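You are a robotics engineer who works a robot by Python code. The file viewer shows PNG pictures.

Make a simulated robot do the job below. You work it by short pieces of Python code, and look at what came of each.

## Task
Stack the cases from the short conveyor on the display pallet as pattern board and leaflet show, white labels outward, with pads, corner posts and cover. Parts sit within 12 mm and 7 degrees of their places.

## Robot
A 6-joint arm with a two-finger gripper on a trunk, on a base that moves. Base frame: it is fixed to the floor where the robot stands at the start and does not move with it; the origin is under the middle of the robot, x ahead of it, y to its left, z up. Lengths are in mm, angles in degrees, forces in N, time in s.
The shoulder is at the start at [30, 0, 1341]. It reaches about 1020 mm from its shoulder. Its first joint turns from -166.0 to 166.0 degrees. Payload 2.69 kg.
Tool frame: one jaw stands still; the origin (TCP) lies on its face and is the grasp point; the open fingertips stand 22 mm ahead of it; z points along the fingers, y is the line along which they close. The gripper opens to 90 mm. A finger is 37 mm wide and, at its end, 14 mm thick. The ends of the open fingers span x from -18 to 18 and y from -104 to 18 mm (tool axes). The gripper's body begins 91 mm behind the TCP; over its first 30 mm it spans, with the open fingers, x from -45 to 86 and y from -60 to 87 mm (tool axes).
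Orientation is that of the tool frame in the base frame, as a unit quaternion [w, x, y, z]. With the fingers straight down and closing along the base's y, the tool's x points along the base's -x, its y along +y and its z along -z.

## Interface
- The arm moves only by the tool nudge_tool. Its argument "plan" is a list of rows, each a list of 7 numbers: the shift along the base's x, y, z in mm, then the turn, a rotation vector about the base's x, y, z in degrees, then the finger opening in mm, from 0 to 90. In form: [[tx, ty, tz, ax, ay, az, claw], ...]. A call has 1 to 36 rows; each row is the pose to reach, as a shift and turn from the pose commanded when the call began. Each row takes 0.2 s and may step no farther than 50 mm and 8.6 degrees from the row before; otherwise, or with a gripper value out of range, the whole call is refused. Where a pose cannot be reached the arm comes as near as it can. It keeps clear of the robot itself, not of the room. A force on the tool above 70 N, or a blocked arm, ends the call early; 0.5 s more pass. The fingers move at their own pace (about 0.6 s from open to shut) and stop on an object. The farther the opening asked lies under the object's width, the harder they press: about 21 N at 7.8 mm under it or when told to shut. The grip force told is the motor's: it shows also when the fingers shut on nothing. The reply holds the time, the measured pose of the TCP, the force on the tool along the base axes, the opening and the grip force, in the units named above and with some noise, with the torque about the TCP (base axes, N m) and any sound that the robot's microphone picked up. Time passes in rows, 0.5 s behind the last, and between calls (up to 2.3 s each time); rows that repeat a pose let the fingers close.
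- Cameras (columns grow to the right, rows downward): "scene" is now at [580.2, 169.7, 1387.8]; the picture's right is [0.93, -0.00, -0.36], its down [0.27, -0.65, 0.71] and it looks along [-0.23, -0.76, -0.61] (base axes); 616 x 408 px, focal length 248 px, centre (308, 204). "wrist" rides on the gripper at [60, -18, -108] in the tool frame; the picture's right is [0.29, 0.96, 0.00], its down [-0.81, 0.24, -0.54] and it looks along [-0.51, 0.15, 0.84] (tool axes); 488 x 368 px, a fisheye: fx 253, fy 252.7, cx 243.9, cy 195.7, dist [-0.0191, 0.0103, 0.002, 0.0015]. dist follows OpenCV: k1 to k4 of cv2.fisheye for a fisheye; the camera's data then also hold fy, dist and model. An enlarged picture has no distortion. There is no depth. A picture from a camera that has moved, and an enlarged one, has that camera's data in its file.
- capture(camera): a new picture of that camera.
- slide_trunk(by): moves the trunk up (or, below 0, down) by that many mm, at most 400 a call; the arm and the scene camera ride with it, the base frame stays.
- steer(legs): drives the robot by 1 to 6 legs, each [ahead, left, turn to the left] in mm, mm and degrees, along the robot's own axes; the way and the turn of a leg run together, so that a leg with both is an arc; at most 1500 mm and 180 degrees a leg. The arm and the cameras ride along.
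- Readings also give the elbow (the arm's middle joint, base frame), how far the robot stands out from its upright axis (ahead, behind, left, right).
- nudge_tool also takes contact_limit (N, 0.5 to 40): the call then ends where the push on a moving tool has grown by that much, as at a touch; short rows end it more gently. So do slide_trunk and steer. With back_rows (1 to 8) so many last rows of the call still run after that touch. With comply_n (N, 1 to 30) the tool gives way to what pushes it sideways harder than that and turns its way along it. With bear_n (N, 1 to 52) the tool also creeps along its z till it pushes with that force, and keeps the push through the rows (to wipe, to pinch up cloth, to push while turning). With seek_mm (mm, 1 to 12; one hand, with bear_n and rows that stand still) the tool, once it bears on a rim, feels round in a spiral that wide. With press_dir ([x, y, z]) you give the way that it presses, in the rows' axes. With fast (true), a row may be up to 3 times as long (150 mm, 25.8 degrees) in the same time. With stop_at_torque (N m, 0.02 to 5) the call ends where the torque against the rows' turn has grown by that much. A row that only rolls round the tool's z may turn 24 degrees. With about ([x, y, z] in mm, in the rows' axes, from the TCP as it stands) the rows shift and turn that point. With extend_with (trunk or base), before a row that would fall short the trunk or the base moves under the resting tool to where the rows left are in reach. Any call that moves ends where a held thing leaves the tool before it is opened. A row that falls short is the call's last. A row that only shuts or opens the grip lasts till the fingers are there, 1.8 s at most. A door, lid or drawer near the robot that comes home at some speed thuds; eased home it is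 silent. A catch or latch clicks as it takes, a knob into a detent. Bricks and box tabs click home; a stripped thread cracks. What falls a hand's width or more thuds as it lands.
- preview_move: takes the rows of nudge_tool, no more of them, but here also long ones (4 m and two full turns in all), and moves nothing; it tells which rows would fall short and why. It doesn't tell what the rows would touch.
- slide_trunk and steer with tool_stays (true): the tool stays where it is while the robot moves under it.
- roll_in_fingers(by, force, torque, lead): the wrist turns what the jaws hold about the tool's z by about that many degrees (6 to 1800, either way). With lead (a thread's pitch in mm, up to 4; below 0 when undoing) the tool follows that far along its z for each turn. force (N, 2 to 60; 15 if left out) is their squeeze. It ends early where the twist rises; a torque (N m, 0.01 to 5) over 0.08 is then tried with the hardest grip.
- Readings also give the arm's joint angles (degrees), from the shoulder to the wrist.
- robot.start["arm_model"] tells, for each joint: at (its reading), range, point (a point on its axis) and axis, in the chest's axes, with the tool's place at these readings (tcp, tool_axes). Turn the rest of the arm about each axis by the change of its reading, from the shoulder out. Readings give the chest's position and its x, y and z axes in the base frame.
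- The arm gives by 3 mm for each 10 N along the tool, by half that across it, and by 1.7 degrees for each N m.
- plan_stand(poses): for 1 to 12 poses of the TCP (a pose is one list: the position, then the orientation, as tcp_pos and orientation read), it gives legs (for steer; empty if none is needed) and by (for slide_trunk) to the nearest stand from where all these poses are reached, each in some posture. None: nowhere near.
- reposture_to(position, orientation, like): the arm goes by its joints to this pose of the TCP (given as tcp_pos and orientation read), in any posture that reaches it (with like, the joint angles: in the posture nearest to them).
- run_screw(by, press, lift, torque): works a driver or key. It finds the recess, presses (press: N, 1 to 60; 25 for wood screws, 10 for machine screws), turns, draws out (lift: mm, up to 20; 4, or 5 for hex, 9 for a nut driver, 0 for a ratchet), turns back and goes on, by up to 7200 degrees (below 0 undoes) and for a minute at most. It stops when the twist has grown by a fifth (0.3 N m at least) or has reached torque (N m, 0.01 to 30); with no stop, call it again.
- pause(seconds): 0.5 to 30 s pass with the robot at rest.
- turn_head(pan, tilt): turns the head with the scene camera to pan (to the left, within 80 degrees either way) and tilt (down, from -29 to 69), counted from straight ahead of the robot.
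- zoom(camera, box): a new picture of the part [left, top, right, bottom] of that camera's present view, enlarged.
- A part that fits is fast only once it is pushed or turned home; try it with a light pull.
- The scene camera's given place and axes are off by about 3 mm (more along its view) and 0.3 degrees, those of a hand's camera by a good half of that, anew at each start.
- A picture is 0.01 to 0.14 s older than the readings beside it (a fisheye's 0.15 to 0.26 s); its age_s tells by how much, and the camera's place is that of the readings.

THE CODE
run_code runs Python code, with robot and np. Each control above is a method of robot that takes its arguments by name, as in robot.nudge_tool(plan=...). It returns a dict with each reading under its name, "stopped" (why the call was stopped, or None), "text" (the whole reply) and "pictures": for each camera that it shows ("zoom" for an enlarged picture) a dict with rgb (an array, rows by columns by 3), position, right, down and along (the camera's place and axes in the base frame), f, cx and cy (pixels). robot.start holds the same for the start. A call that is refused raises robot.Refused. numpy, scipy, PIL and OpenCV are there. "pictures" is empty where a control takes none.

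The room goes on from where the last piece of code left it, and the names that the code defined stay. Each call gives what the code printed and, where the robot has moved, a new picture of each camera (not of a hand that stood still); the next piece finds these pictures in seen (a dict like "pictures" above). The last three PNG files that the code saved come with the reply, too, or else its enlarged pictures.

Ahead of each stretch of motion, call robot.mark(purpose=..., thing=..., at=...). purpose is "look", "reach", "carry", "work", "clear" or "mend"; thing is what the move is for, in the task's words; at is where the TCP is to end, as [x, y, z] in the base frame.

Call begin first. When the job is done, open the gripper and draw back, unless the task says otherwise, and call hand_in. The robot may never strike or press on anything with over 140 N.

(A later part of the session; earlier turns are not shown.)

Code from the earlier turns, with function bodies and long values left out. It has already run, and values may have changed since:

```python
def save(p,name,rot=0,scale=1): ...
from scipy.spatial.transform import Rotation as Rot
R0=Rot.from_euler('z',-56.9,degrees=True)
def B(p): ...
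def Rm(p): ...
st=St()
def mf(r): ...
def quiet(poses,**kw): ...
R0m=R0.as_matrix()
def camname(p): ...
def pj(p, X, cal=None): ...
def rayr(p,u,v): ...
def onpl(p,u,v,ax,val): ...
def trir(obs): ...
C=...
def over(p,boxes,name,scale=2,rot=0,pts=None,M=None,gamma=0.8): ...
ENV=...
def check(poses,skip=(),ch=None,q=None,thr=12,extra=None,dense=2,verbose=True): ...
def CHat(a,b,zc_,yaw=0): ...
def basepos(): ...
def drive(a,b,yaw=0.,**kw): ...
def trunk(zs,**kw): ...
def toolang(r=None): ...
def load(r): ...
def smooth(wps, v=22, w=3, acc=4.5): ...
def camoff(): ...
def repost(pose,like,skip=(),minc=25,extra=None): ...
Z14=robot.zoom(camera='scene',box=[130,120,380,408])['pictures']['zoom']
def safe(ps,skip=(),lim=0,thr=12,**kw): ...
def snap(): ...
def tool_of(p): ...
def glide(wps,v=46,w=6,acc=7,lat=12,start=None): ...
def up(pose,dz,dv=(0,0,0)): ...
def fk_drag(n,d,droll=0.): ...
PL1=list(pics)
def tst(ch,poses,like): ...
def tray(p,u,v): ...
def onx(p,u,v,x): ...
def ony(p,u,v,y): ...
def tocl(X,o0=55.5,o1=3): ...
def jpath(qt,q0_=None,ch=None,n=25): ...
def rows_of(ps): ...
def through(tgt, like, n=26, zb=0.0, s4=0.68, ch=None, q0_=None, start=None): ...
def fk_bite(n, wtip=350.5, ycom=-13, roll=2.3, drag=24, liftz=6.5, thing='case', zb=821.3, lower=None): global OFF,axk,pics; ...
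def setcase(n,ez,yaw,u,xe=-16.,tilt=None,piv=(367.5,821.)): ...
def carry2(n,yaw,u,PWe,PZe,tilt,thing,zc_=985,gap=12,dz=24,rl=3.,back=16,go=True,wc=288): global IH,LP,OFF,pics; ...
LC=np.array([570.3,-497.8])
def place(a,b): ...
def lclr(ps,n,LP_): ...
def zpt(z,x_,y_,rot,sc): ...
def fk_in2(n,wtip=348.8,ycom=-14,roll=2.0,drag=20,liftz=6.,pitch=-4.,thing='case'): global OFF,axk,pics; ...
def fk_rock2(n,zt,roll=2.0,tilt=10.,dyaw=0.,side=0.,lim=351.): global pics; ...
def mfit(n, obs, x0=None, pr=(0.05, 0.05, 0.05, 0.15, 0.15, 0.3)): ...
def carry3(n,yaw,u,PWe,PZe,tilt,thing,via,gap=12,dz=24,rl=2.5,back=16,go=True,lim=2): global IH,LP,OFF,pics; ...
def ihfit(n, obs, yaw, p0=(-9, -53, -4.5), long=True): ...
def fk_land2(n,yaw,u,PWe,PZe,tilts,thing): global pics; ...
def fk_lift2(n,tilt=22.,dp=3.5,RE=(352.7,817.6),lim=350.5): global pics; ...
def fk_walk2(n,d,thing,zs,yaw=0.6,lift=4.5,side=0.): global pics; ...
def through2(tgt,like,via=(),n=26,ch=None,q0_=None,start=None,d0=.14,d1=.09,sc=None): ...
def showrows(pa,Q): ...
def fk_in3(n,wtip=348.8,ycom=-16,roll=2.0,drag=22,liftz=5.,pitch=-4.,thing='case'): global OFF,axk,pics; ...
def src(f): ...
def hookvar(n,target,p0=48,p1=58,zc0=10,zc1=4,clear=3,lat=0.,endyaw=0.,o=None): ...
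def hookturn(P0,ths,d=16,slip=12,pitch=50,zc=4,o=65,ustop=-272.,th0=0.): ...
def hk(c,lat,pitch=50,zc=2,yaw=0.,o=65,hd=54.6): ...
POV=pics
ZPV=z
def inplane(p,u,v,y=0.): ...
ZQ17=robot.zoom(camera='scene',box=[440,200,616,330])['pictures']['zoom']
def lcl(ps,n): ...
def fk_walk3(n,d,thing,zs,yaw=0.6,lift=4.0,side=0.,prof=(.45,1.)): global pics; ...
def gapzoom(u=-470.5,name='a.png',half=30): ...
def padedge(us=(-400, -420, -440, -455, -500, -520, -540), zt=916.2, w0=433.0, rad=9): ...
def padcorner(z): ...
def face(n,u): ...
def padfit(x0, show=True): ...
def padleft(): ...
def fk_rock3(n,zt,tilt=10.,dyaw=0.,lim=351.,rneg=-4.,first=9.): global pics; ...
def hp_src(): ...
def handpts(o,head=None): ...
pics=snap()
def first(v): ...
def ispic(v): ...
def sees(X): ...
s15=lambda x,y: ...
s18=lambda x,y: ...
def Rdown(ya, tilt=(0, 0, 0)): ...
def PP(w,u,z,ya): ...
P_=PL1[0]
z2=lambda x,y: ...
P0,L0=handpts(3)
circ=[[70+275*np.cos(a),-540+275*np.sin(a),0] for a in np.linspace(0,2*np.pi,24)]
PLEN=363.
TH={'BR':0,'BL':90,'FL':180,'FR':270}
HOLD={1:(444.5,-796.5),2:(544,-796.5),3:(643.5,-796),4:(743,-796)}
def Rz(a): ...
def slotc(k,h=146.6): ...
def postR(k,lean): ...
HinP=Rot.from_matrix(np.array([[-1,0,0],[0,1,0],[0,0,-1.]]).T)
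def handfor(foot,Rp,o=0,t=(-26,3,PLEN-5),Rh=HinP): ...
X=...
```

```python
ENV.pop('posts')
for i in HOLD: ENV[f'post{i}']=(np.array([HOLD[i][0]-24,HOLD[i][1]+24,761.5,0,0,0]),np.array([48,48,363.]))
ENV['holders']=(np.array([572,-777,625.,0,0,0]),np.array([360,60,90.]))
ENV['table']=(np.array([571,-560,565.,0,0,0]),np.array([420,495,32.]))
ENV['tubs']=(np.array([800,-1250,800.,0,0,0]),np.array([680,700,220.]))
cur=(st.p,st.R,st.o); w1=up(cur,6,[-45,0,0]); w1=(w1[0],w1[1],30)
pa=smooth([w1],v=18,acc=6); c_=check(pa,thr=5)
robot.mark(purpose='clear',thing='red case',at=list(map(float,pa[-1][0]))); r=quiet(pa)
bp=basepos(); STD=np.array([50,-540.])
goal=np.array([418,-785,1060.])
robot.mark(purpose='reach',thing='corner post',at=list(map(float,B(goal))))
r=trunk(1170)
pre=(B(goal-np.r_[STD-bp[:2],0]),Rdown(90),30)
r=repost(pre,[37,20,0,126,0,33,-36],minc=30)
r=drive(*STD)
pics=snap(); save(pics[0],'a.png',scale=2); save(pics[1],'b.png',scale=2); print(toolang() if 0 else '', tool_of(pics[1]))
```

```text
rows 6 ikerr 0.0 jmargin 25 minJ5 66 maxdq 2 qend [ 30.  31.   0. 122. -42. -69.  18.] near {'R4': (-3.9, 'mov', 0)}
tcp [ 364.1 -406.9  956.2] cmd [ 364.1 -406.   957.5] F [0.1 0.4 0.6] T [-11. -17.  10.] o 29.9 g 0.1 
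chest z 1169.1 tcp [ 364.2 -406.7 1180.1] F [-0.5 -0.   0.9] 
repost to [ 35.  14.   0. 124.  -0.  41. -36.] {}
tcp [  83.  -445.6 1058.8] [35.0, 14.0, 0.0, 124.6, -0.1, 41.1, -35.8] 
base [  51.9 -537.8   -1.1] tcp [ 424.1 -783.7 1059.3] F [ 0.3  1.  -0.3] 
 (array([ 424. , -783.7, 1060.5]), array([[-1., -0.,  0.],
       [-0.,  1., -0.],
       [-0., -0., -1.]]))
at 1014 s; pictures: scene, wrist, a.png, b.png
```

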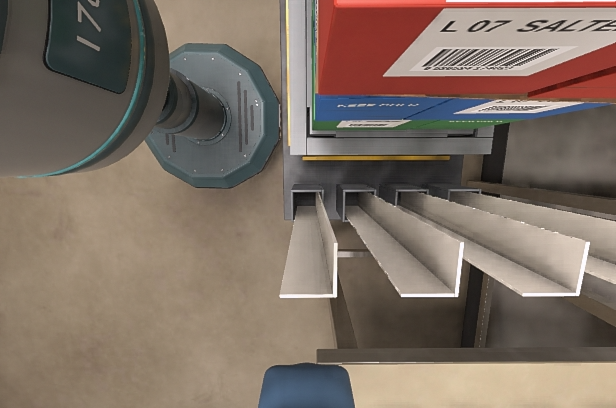

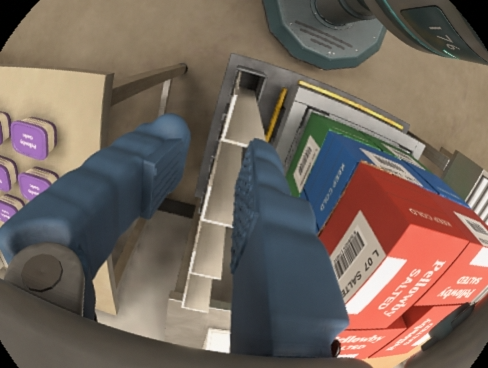

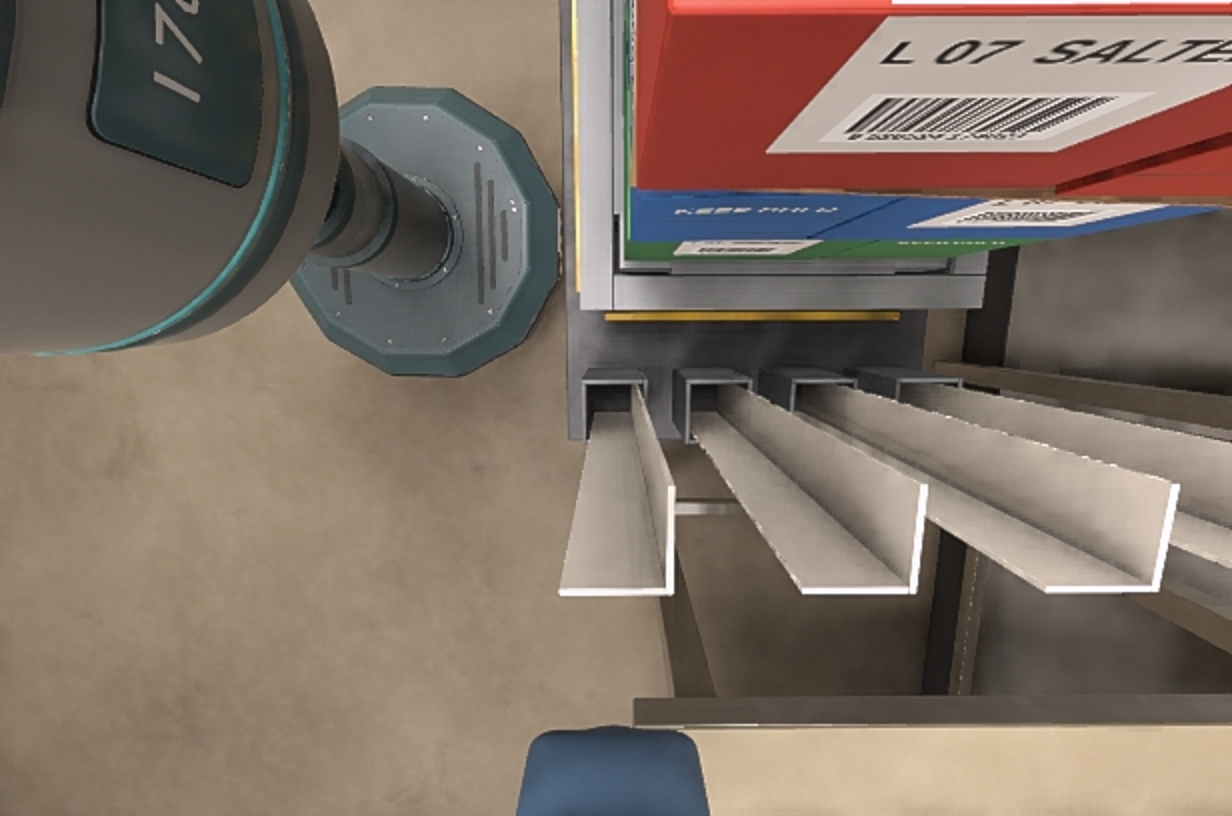

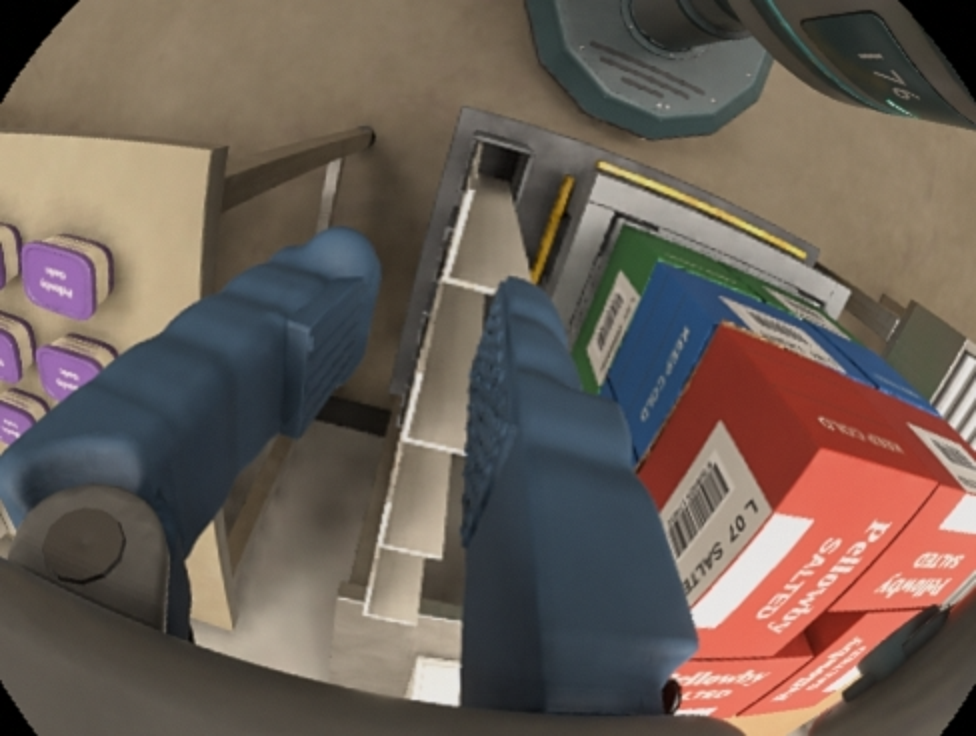

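```python
PP0=pics
def zoom(c,box):
    z=robot.zoom(camera=c,box=[int(v) for v in box])['pictures']['zoom']; return z
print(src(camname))
Za=zoom('scene',[262,228,364,310]); Zb=zoom('wrist',[200,80,280,160]); Zc_=zoom('scene',[285,95,375,160])
print([ (z['rgb'].shape,z['f']) for z in (Za,Zb,Zc_)])
save(Za,'a.png',scale=2); save(Zb,'b.png',scale=2); save(Zc_,'c.png',scale=2)
```

```text
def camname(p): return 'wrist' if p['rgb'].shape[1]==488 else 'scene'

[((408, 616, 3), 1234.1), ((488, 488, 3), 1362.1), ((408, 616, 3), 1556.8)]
at 1014 s; pictures: a.png, b.png, c.png
```

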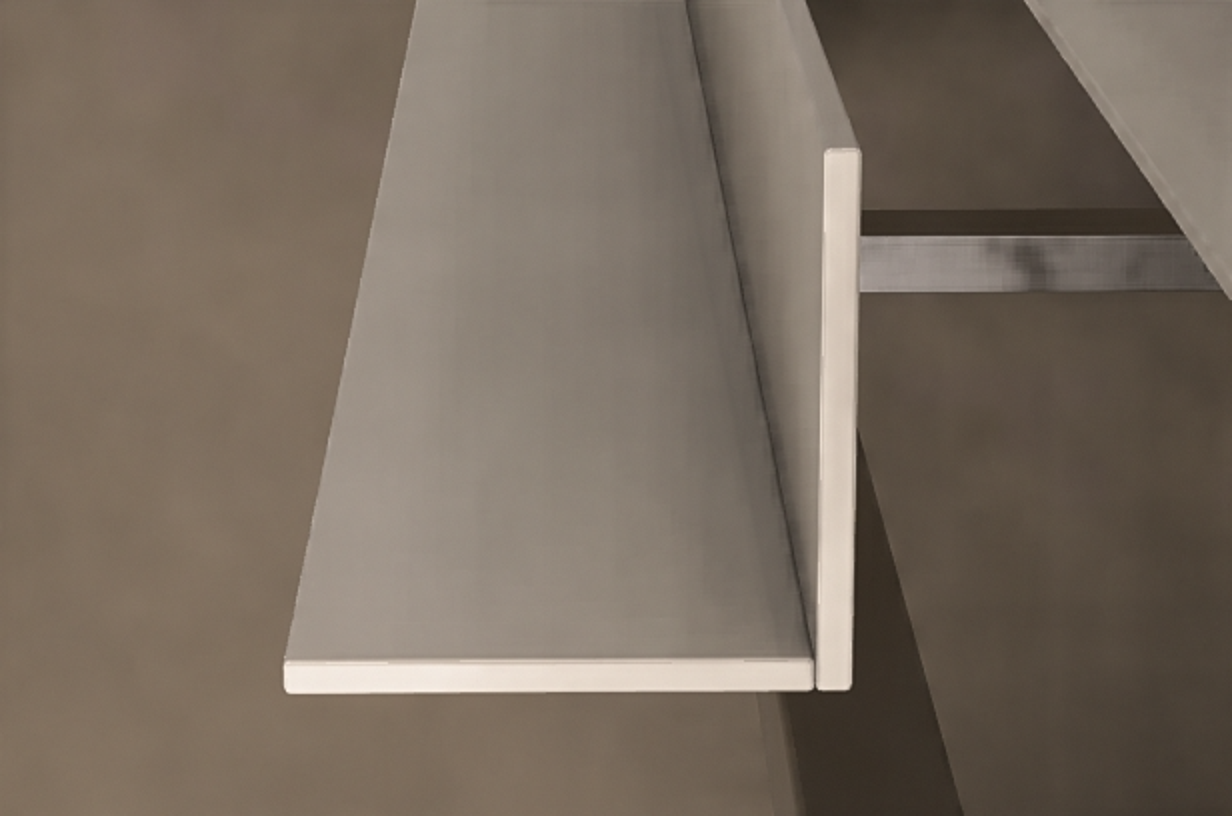

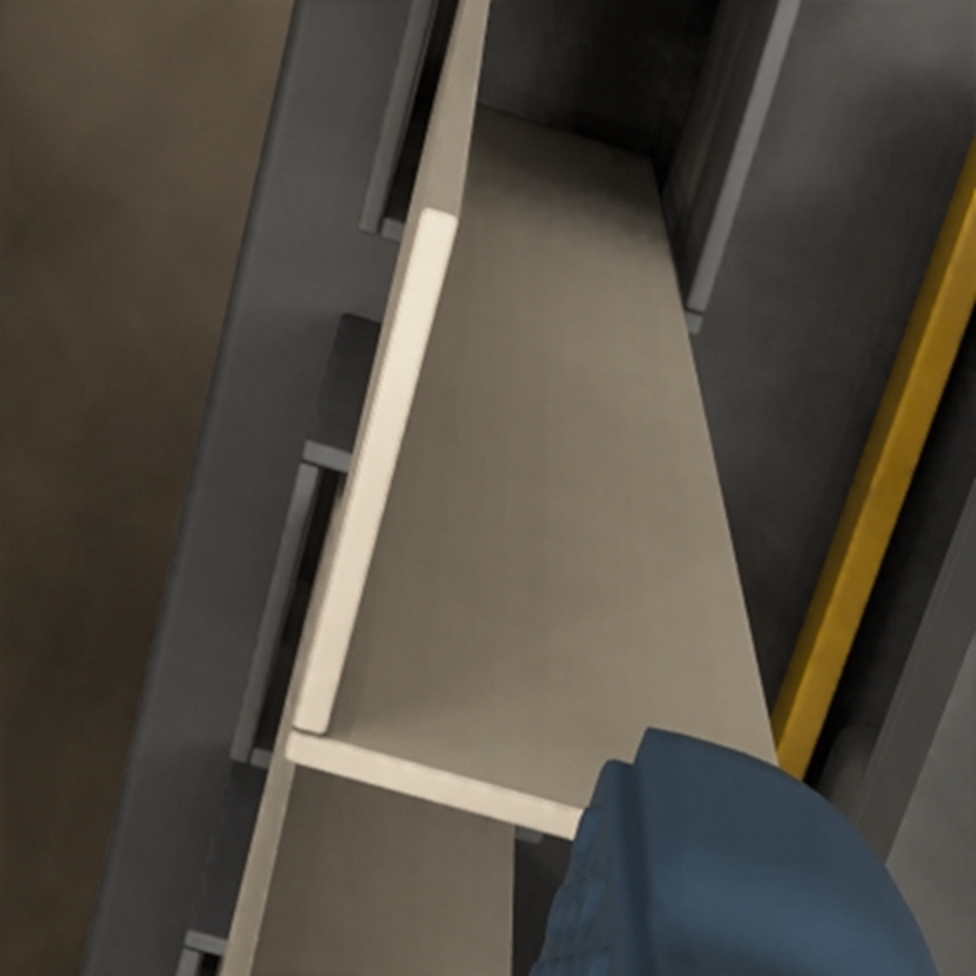

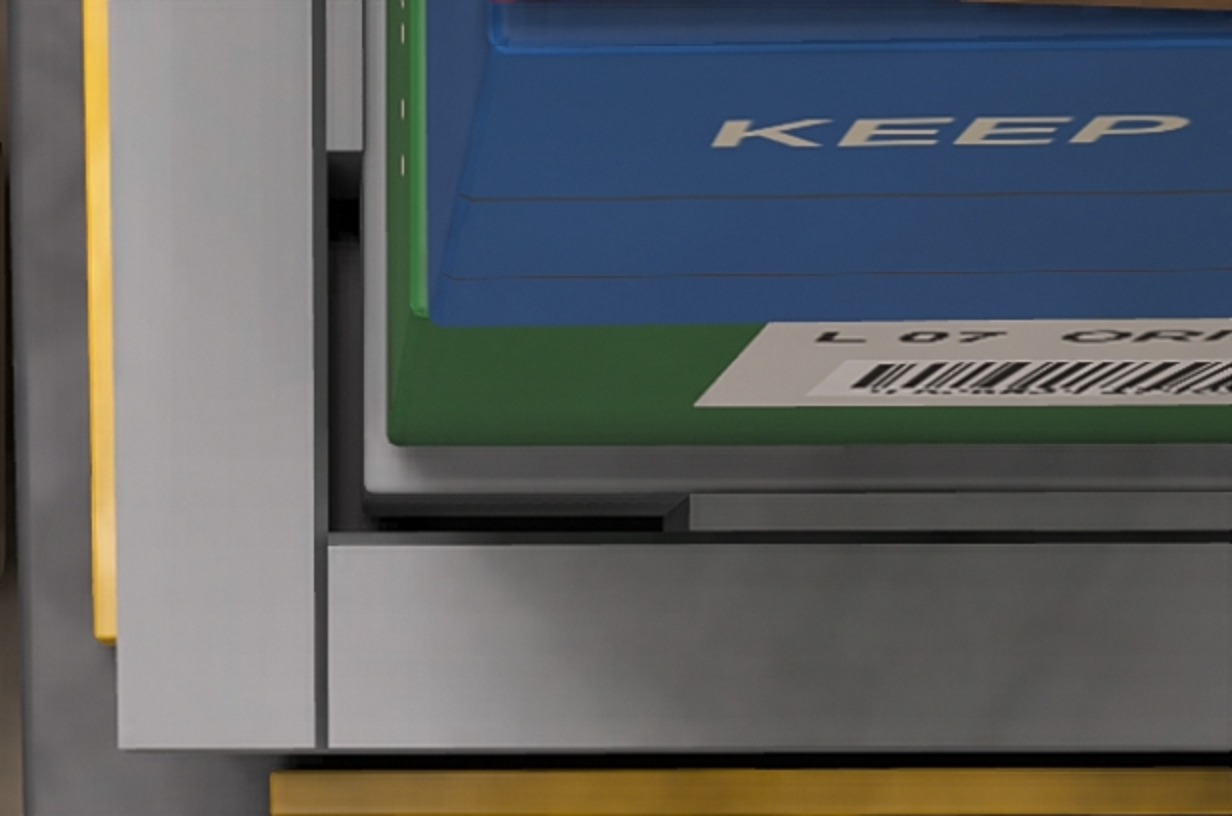

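```python
s2=lambda x,y:((x+.5)/2-.5,(y+.5)/2-.5)
for nm,a,b in [('B end outer',(284,694),(425,207)),('B end inner',(284,659),(459,216)),('corner outer',(852,691),(285,759)),('corner inner',(816,657),(325,734))]:
    print(nm,trir([(Za,*s2(*a)),(Zb,*s2(*b))]))
print('A end',onpl(Za,*s2(862,148),2,943),onpl(Za,*s2(824,148),2,943))
print('foot A free end inner', onpl(Zb,*s2(650,158),0,447), onpl(Zb,*s2(650,158),2,580))
for nm,xy in [('deck corner',(365,491)),('slot outer corner',(329,532)),('chamfer corner',(314,545)),('front slot end in',(363,151)),('front slot end out',(327,151)),('right slot end in',(690,494)),('right end out',(690,530)),('green',(388,446)),('pallet corner',(119,747))]:
    print(nm,onpl(Zc_,*s2(*xy),2,676))
print('floor?',onpl(Zc_,*s2(345,198),1,onpl(Zc_,*s2(345,151),2,676)[1]),onpl(Zc_,*s2(345,237),1,onpl(Zc_,*s2(345,151),2,676)[1]))
print(camoff())
```

```text
B end outer (array([ 402.4, -799.5,  943.1]), [array([-0.5, -0.3]), array([-0.4,  0.5])])
B end inner (array([ 402.3, -796.9,  942.4]), [array([-0.4, -0.2]), array([-0.3,  0.4])])
corner outer (array([ 448.5, -799.2,  942.9]), [array([-1.7, -0.9]), array([-1. ,  1.5])])
corner inner (array([ 445.5, -796.5,  942.4]), [array([-1.7, -0.9]), array([-1. ,  1.5])])
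A end [ 448.3 -752.9  943. ] [ 445.3 -752.9  943. ]
foot A free end inner [ 447.  -754.4  552. ] [ 443.2 -756.5  580. ]
deck corner [ 429.8 -647.3  676. ]
slot outer corner [ 424.8 -652.9  676. ]
chamfer corner [ 422.7 -654.7  676. ]
front slot end in [ 429.2 -602.2  676. ]
front slot end out [ 424.2 -602.3  676. ]
right slot end in [ 475.3 -647.5  676. ]
right end out [ 475.4 -652.3  676. ]
green [ 432.9 -641.2  676. ]
pallet corner [ 395.1 -682.6  676. ]
floor? [ 427.  -602.3  641.3] [ 427.2 -602.3  607.9]
[ 0.   0.  -1.2]
at 1014 s; pictures: none, as the robot has not moved
```

```python
HOLD[1]=(448.4,-799.5)
for i in (2,3,4): HOLD[i]=(HOLD[i][0]+4,-799.5)
for i in HOLD: ENV[f'post{i}']=(np.array([HOLD[i][0]-23,HOLD[i][1]+23,761.5,0,0,0]),np.array([46,46,363.]))
pre=(B([422.4,-794.0,976.]),Rdown(90),20)
pa=glide([pre],v=30,acc=8); safe(pa,skip=('post1',))
robot.mark(purpose='reach',thing='corner post',at=list(map(float,B([422.4,-794.,941.])))); r=quiet(pa)
pics=snap(); print(tool_of(pics[1])[0],camoff())
def zat(c,X,half):
    p=pics[0 if c=='scene' else 1]; q=pj(p,np.array(X,float))[0]; H,W=p['rgb'].shape[:2]; hx,hy=(half*1.51,half) if c=='scene' else (half,half)
    return zoom(c,[max(0,q[0]-hx),max(0,q[1]-hy),min(W,q[0]+hx),min(H,q[1]+hy)])
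Za=zat('scene',[425,-780,943],60); Zb=zat('wrist',[425,-790,943],60)
save(Za,'a.png',scale=2); save(Zb,'b.png',scale=2)
```

```text
rows 7 ikerr 0.0 jmargin 21 minJ5 29 maxdq 3 qend [ 36.  25.   0. 126.  -0.  29. -36.] near {}
tcp [ 421.  -793.   975.6] cmd [ 422.4 -794.   976. ] F [-0.4 -0.  -0.5] T [-16. -25.  10.] o 20.6 g 0.1 
[ 422.4 -793.1  976.8] [-0.  -0.9 -0.8]
at 1016 s; pictures: scene, wrist, a.png, b.png
```

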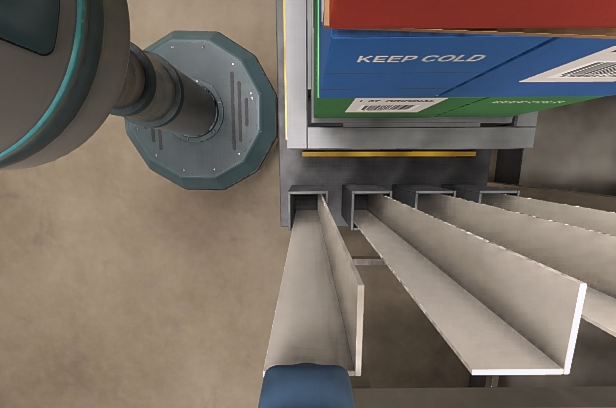

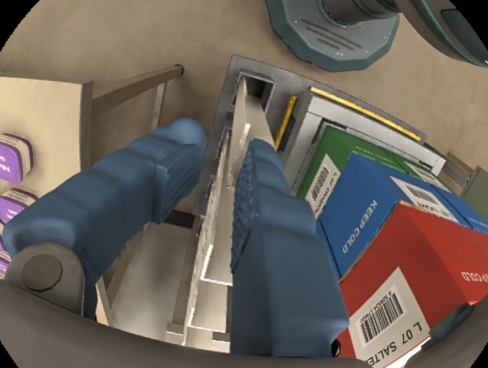

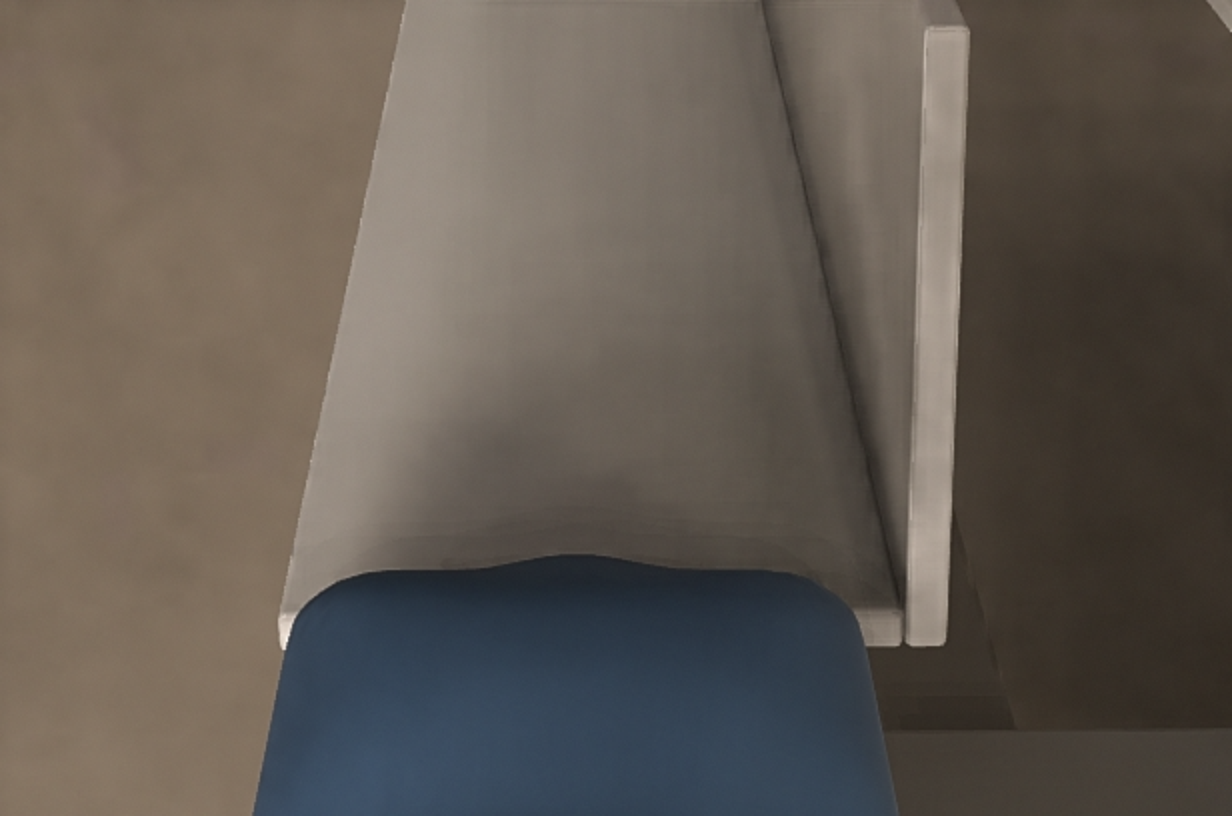

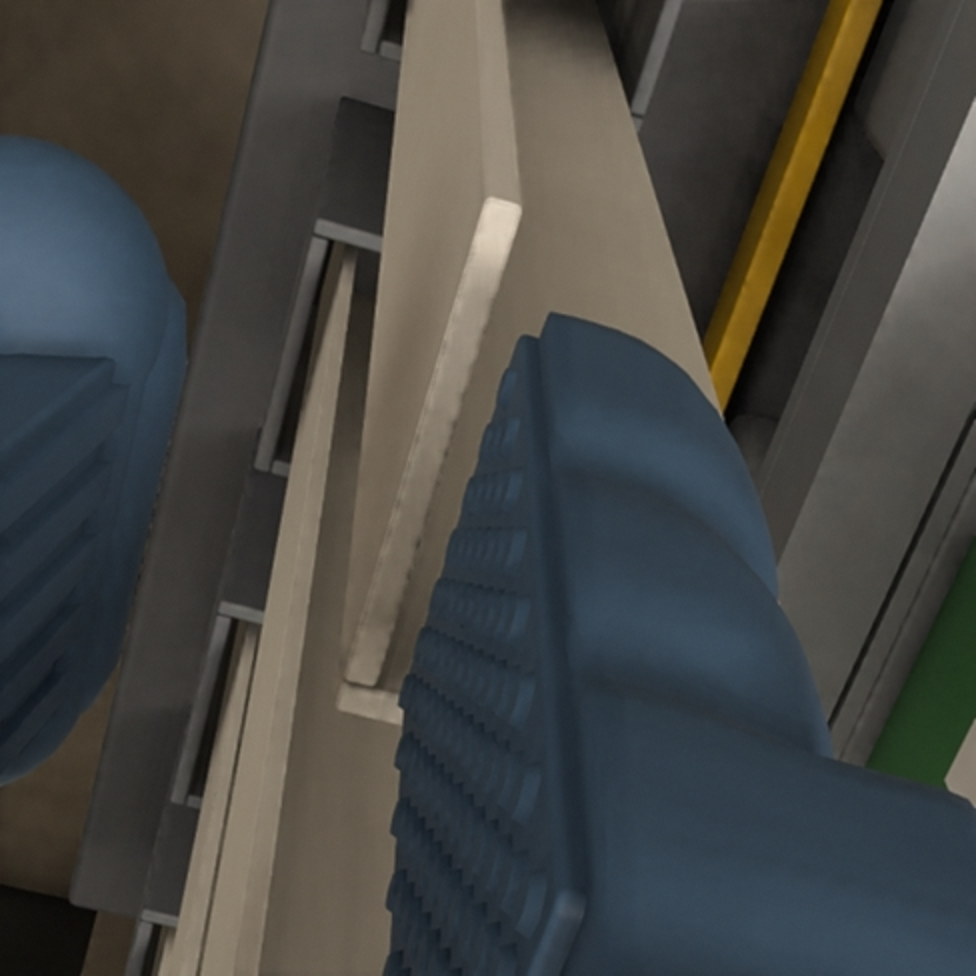

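```python
def intool(X): T_,Rt_=tool_of(pics[1]); return (np.array(X)-T_)@Rt_
for nm,a,b in [('B end outer',(278,647),(486,196)),('B end inner',(279,608),(523,205)),('corner outer',(946,646),(336,709))]:
    X,res=trir([(Za,*s2(*a)),(Zb,*s2(*b))]); print(nm,X,intool(X),res)
```

```text
B end outer [ 401.3 -798.3  943.2] [21.3 -5.4 33.5] [array([-6.5, -3.9]), array([-4.5,  5.8])]
B end inner [ 401.3 -795.5  942.8] [21.2 -2.7 33.9] [array([-7. , -4.1]), array([-4.9,  6.1])]
corner outer [ 447.1 -797.7  943.3] [-24.6  -4.8  33.5] [array([-10.3,  -7.1]), array([-4.5,  7.9])]
at 1016 s; pictures: none, as the robot has not moved
```

```python
cur=(st.p,st.R,st.o); g=up(cur,-35.7,[-1.3,-0.6,0]); g=(g[0],g[1],14)
pa=smooth([g],v=12,acc=5); r=quiet(pa)
assert abs(mf(r)[2])<3
r=quiet([(g[0],g[1],0)]*2)
pics=snap(); Za=zat('scene',[425,-780,943],60); Zb=zat('wrist',[425,-790,943],60); save(Za,'a.png',scale=2); save(Zb,'b.png',scale=2)
```

```text
tcp [ 419.2 -793.6  941. ] cmd [ 421.1 -794.6  940.3] F [ 0.2  0.3 -0.4] T [-11.  19.  10.] o 14.0 g 0.1 
tcp [ 419.1 -793.4  940.8] cmd [ 421.1 -794.6  940.3] F [-0.3 -0.2  0.2] T [ 91.  12. -30.] o 3.0 g 18.3
at 1019 s; pictures: scene, wrist, a.png, b.png
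```

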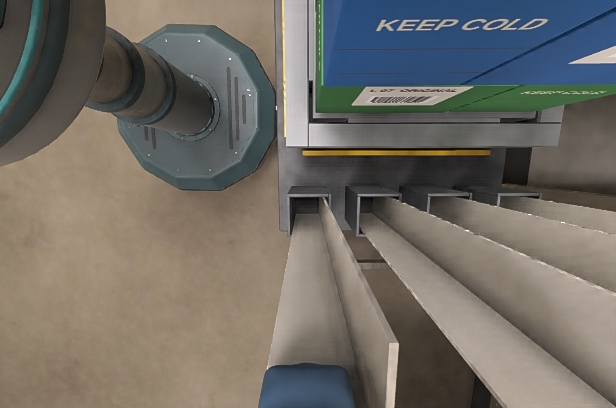

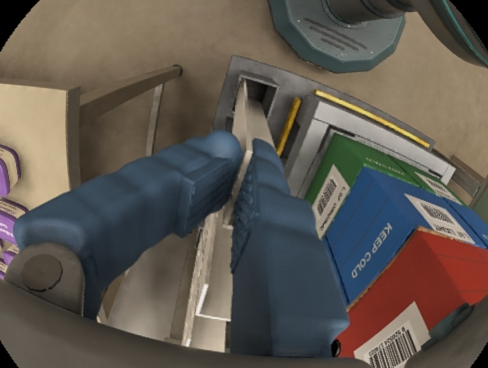

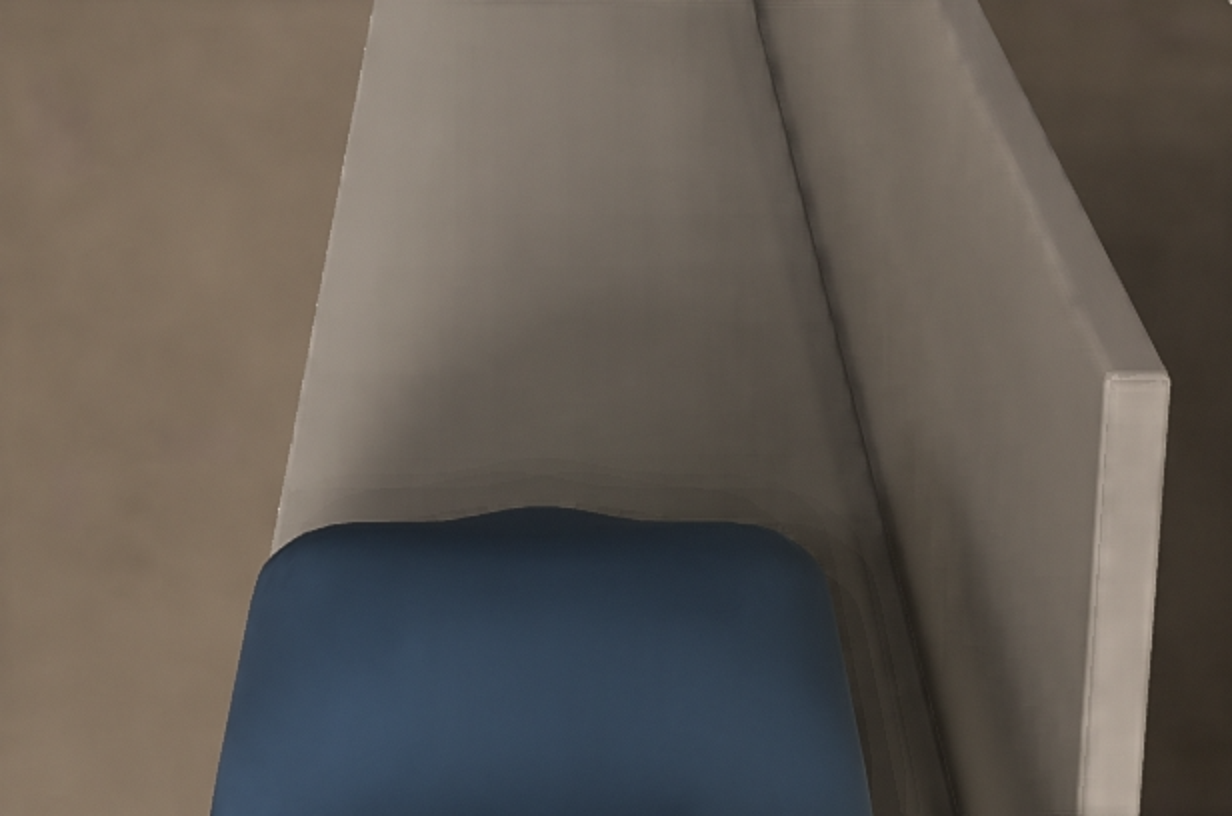

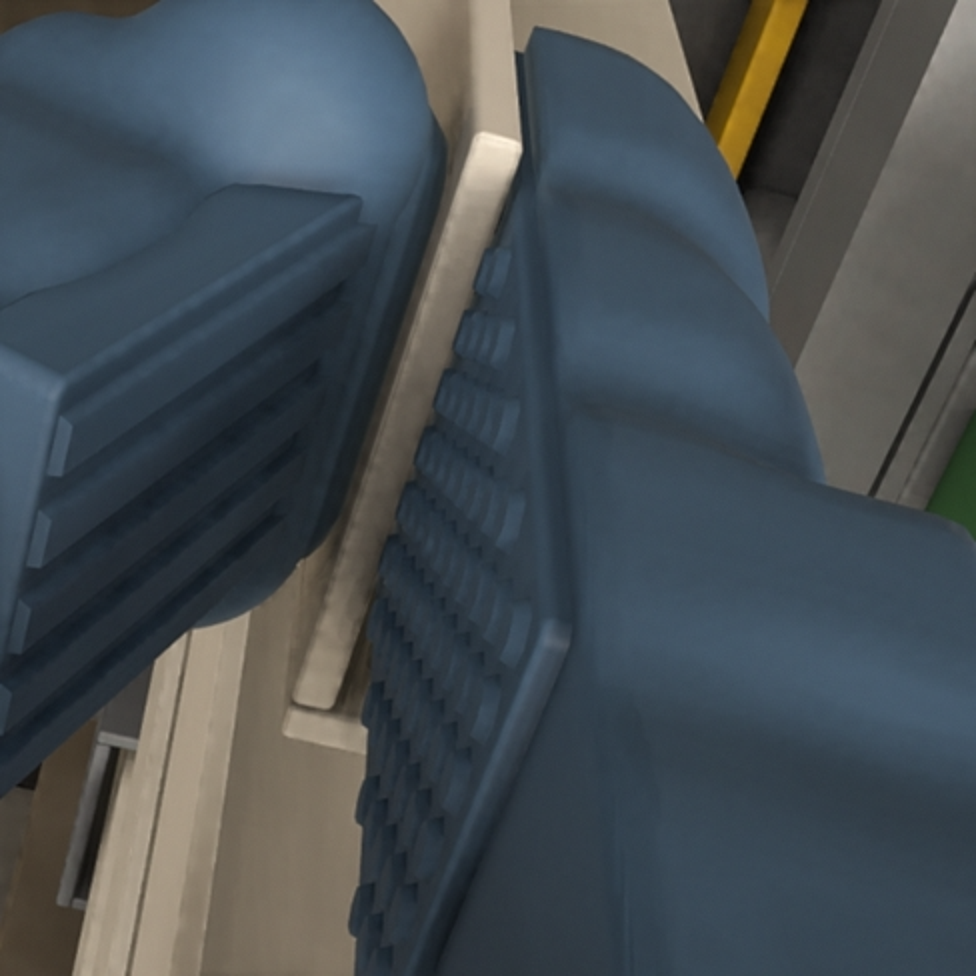

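```python
cur=(st.p,st.R,st.o); g=up(cur,150)
pa=smooth([g],v=26,acc=6); safe(pa,skip=('post1',))
robot.mark(purpose='carry',thing='corner post',at=list(map(float,handfor(slotc('FL')-[0,0,38],postR('FL',2.5))[0]))); r=quiet(pa+[pa[-1]]); print(load(r))
pics=snap(); T_,Rt_=tool_of(pics[1]); F_=T_+Rt_@[-3,15,365]
Za=zat('scene',F_,30); Zb=zat('wrist',F_,36); save(Za,'a.png',scale=2); save(Zb,'b.png',scale=2)
```

```text
rows 11 ikerr 0.0 jmargin 21 minJ5 25 maxdq 3 qend [ 36.  12.   0. 121.  -0.  46. -37.] near {}
tcp [ 419.8 -793.3 1091.5] cmd [ 421.1 -794.6 1090.3] F [-0.2 -0.2 -0.7] T [-19. -47. -10.] o 3.0 g 18.2 
Fz -0.7 y 0 z 0
at 1021 s; pictures: scene, wrist, a.png, b.png
```

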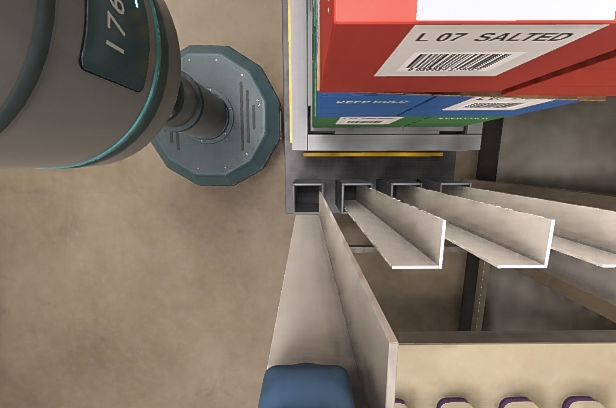

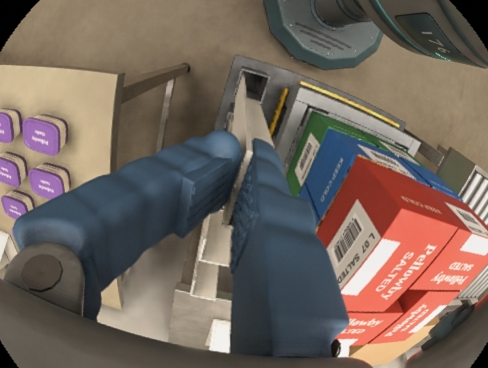

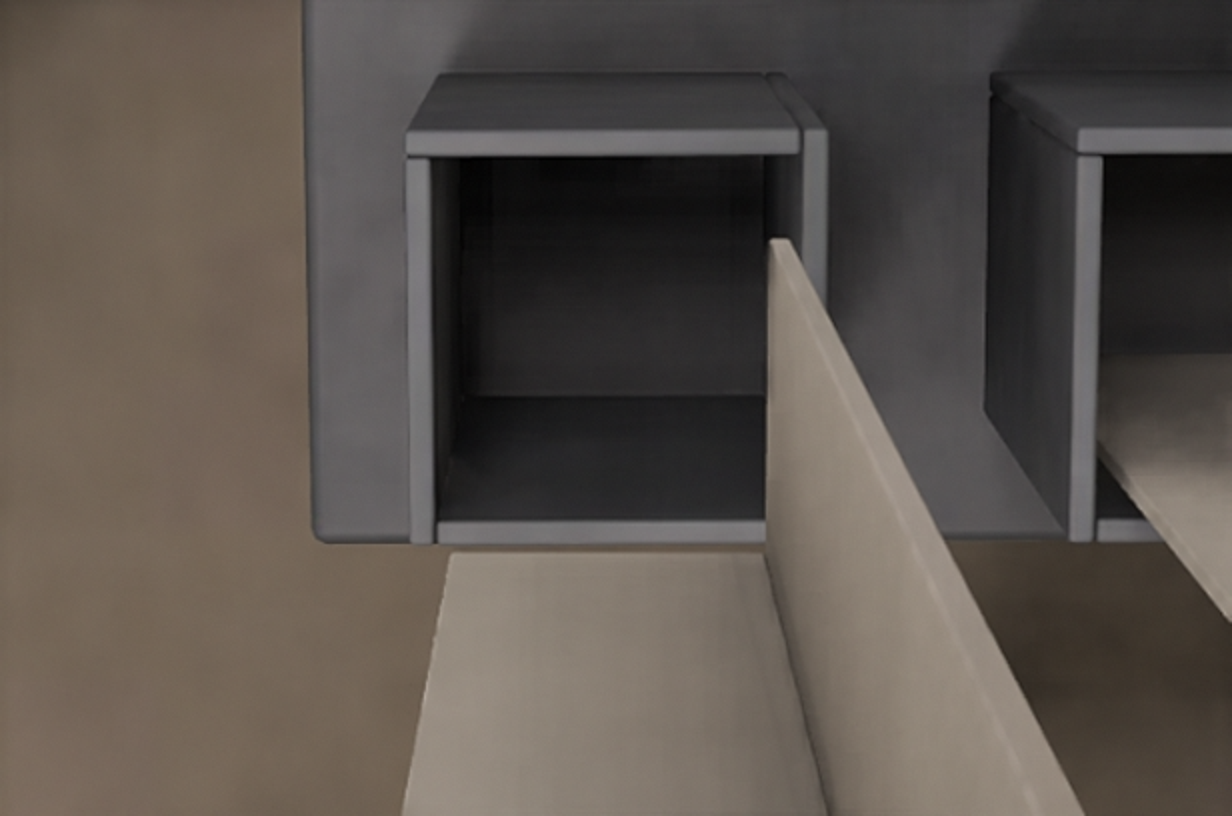

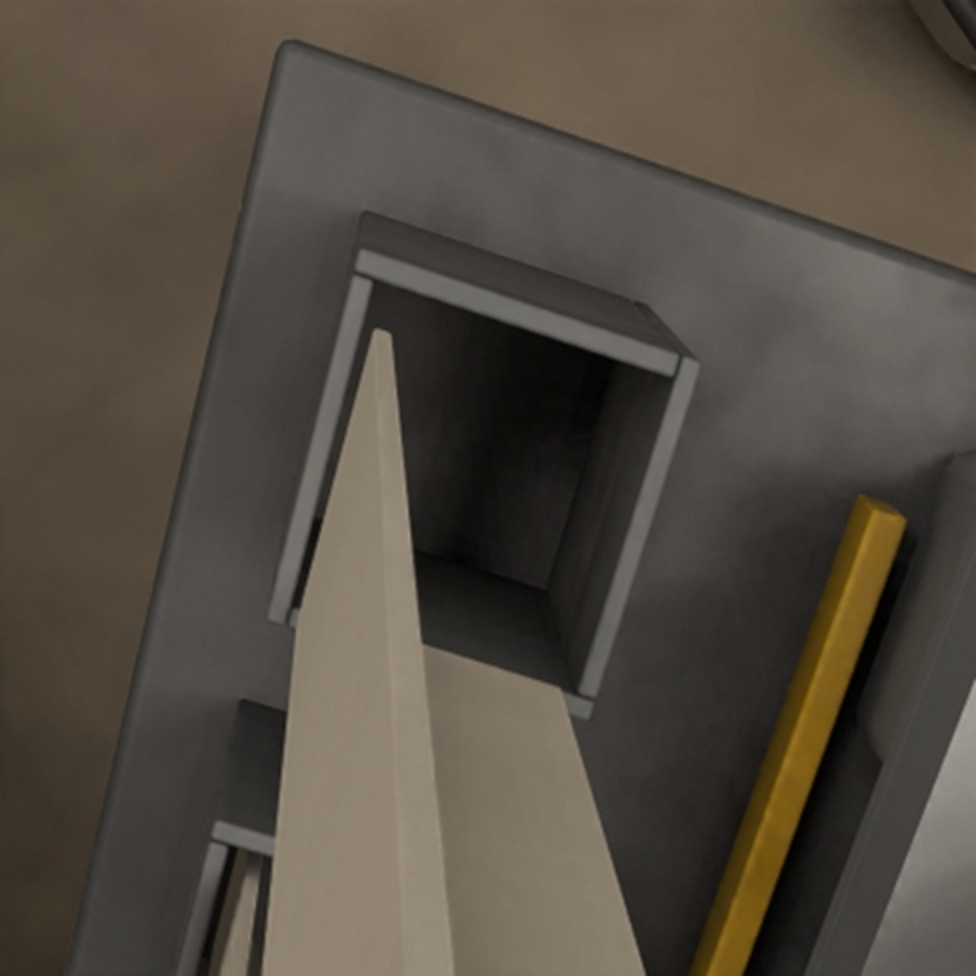

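```python
def rawtool(z):
    # tool pose belonging to a wrist zoom is that of the tied pair; zooms carry their own camera data
    return tool_of(pics[1])
for nm,a,b in [('B end inner',(449,553),(392,332)),('A end inner',(769,239),(560,687))]:
    X,res=trir([(Za,*s2(*a)),(Zb,*s2(*b))]); print(nm,X,intool(X),res)
for nm,a,b in [('tube near-left top',(406,131),(697,361)),('tube near-right top',(412,543),(354,270)),('tube near-left bot',(440,74),(646,303))]:
    X,res=trir([(Za,*s2(*a)),(Zb,*s2(*b))]); print(nm,X,res)
# distance from apparent size in the scene zoom
o,d1=rayr(Za,*s2(449,553)); o,d2=rayr(Za,*s2(764,554)); o,d3=rayr(Za,*s2(769,239))
for zz in (720,730,740):
    a_,b_,c__=[o+d*(zz-o[2])/d[2] for d in (d1,d2,d3)]; print(zz,np.linalg.norm(a_-b_).round(2),np.linalg.norm(c__-b_).round(2),intool(b_))
print(Za['position'],pics[0]['position'],Zb['position'],pics[1]['position'])
```

```text
B end inner [ 402.4 -799.3  715.6] [ 20.5  -6.7 375.7] [array([-1. , -0.5]), array([-0.7,  0.8])]
A end inner [ 444.9 -756.8  714.5] [-22.1  35.7 377.1] [array([-1. , -0.5]), array([-0.6,  0.7])]
tube near-left top [ 394.8 -746.9  673. ] [array([-0.5, -0.3]), array([-0.4,  0.4])]
tube near-right top [ 397.1 -806.5  681. ] [array([3.9, 2.1]), array([ 2.7, -3.1])]
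tube near-left bot [ 395.1 -747.5  565.2] [array([-0.9, -0.5]), array([-0.6,  0.7])]
720 41.92 42.24 [-21.9  -6.  371.5]
730 40.96 41.28 [-21.4  -3.6 361.5]
740 40.0 40.32 [-20.8  -1.3 351.5]
[-353.1 -730.8 1160.9] [-352.8 -730.5 1160.7] [-483.8 -744.6 1198.1] [-484.1 -744.9 1198.3]
at 1021 s; pictures: none, as the robot has not moved
```

```python
PC2=np.array([573.8,-500.3])
def slotc(k,h=149.6): return np.r_[PC2+Rz(TH[k]+0.6).apply([h,-h,0])[:2],676.]
def setPH(footin,topin):
    # inner corners of foot and top in the tool frame -> post frame (origin: foot, outer corner) in the tool frame
    global PH,PPTS
    zp=np.array(topin,float)-footin; L=np.linalg.norm(zp); zp/=L; xp=np.array([-1.,0,0]); xp-=zp*(xp@zp); xp/=np.linalg.norm(xp); M=np.c_[xp,np.cross(zp,xp),zp]
    PH=(np.array(footin,float)+M@[3,-3,0],M,L)
    S=np.array([[a,b,z] for z in np.linspace(0,L,20) for a,b in ((0,0),(-46,0),(-46,3),(-23,3),(-10,3),(-3,3),(-3,10),(-3,23),(-3,46),(0,46))]); PPTS=S@M.T+PH[0]
def hpost(k,dz,lean,d=(0,0),o=0,lean2=0.):
    # hand pose that puts the foot dz above the deck at corner k; d: shift in the post's own axes
    Rp=(Rz(TH[k]+0.6)*Rot.from_euler('xy',[lean,lean2],degrees=True)).as_matrix(); Rt=Rp@PH[1].T
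    f=slotc(k)+[0,0,dz]+Rz(TH[k]+0.6).apply([d[0],d[1],0])
    return (B(f-Rt@PH[0]),Rot.from_matrix(R0m@Rt),o)
setPH(np.array([-22.2,-6.7,377.]),[-23,0,-2.]); print(PH)
ENV.pop('post1'); ENV['holders']=(np.array([575,-777,618.,0,0,0]),np.array([362,60,108.]))
ENV['pallet']=(np.array([573.8,-500.3,656,0.6,0,0]),np.array([361,361,44.]))
z0=1088
wp=[(B([392,-735,z0]),Rdown(112),0),(B([368,-640,z0]),Rdown(150),0),(B([366,-520,z0]),Rdown(195),0),(B([372,-400,z0-2]),Rdown(243),0),hpost('FL',28,1.5,(42,-20)),hpost('FL',18,2.3,(14,-10)),hpost('FL',9,2.3,(1,-1))]
pa=glide(wp,v=36,w=8,acc=6); print([Rm(x[0]).round() for x in wp]); c_=check(pa,extra=PPTS,thr=25)
```

```text
(array([-25.2,  -9.7, 377. ]), array([[-1.,  0., -0.],
       [-0.,  1.,  0.],
       [ 0.,  0., -1.]]), np.float64(379.06006120402606))
[array([ 392., -735., 1088.]), array([ 368., -640., 1088.]), array([ 366., -520., 1088.]), array([ 372., -400., 1086.]), array([ 406., -326., 1081.]), array([ 434., -330., 1071.]), array([ 447., -339., 1062.])]
rows 33 ikerr 0.0 jmargin 4 minJ5 42 maxdq 6 qend [ -31.   15.    0.  123.   -4.   44. -147.] near {'pallet': (7.0, 'load', 32), 'pad1': (16.3, 'load', 32), 'pad2': (15.5, 'load', 32), 'G1': (5.2, 'load', 32), 'R4': (3.7, 'load', 32), 'B4': (4.5, 'load', 32)}
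at 1021 s; pictures: none, as the robot has not moved
```

```python
pv=robot.preview_move(plan=rows_of(pa)); print(pv['text'][:400])
assert 'short' not in pv['text'][:200] or 'no row' in pv['text'][:200].lower() or 'all' in pv['text'][:60].lower()
r=quiet(pa+[pa[-1]]); print(load(r))
def footlook(hs=26):
    global pics,Za,Zb
    pics=snap(); T_,Rt_=tool_of(pics[1]); F_=T_+Rt_@(PH[0]+PH[1]@[-23,12,0]); Zb=zat('wrist',F_,hs); save(Zb,'b.png',scale=2)
    print('foot corner by model',T_+Rt_@PH[0],'camoff',camoff())
footlook()
```

```text
would fall short: row 28, 29, 30, 31, 32, 33 (row 28: joint 6 at its end (1 is at the shoulder); short by 2.0 mm and 43.0 degrees; another posture of the arm reaches the last pose; with extend_with the robot looks for a place from which the rows are in reach)
tcp [ 446.3 -339.  1062.9] cmd [ 447.5 -338.9 1061.8] F [ 1.5  0.5 -1. ] T [ 20. -25. -10.] o 3.0 g 17.9 
Fz -1.0 y 0 z 0
foot corner by model [ 417.3 -349.7  685.8] camoff [ 2.7 -0.5 -0.7]
at 1029 s; pictures: scene, wrist, b.png
```

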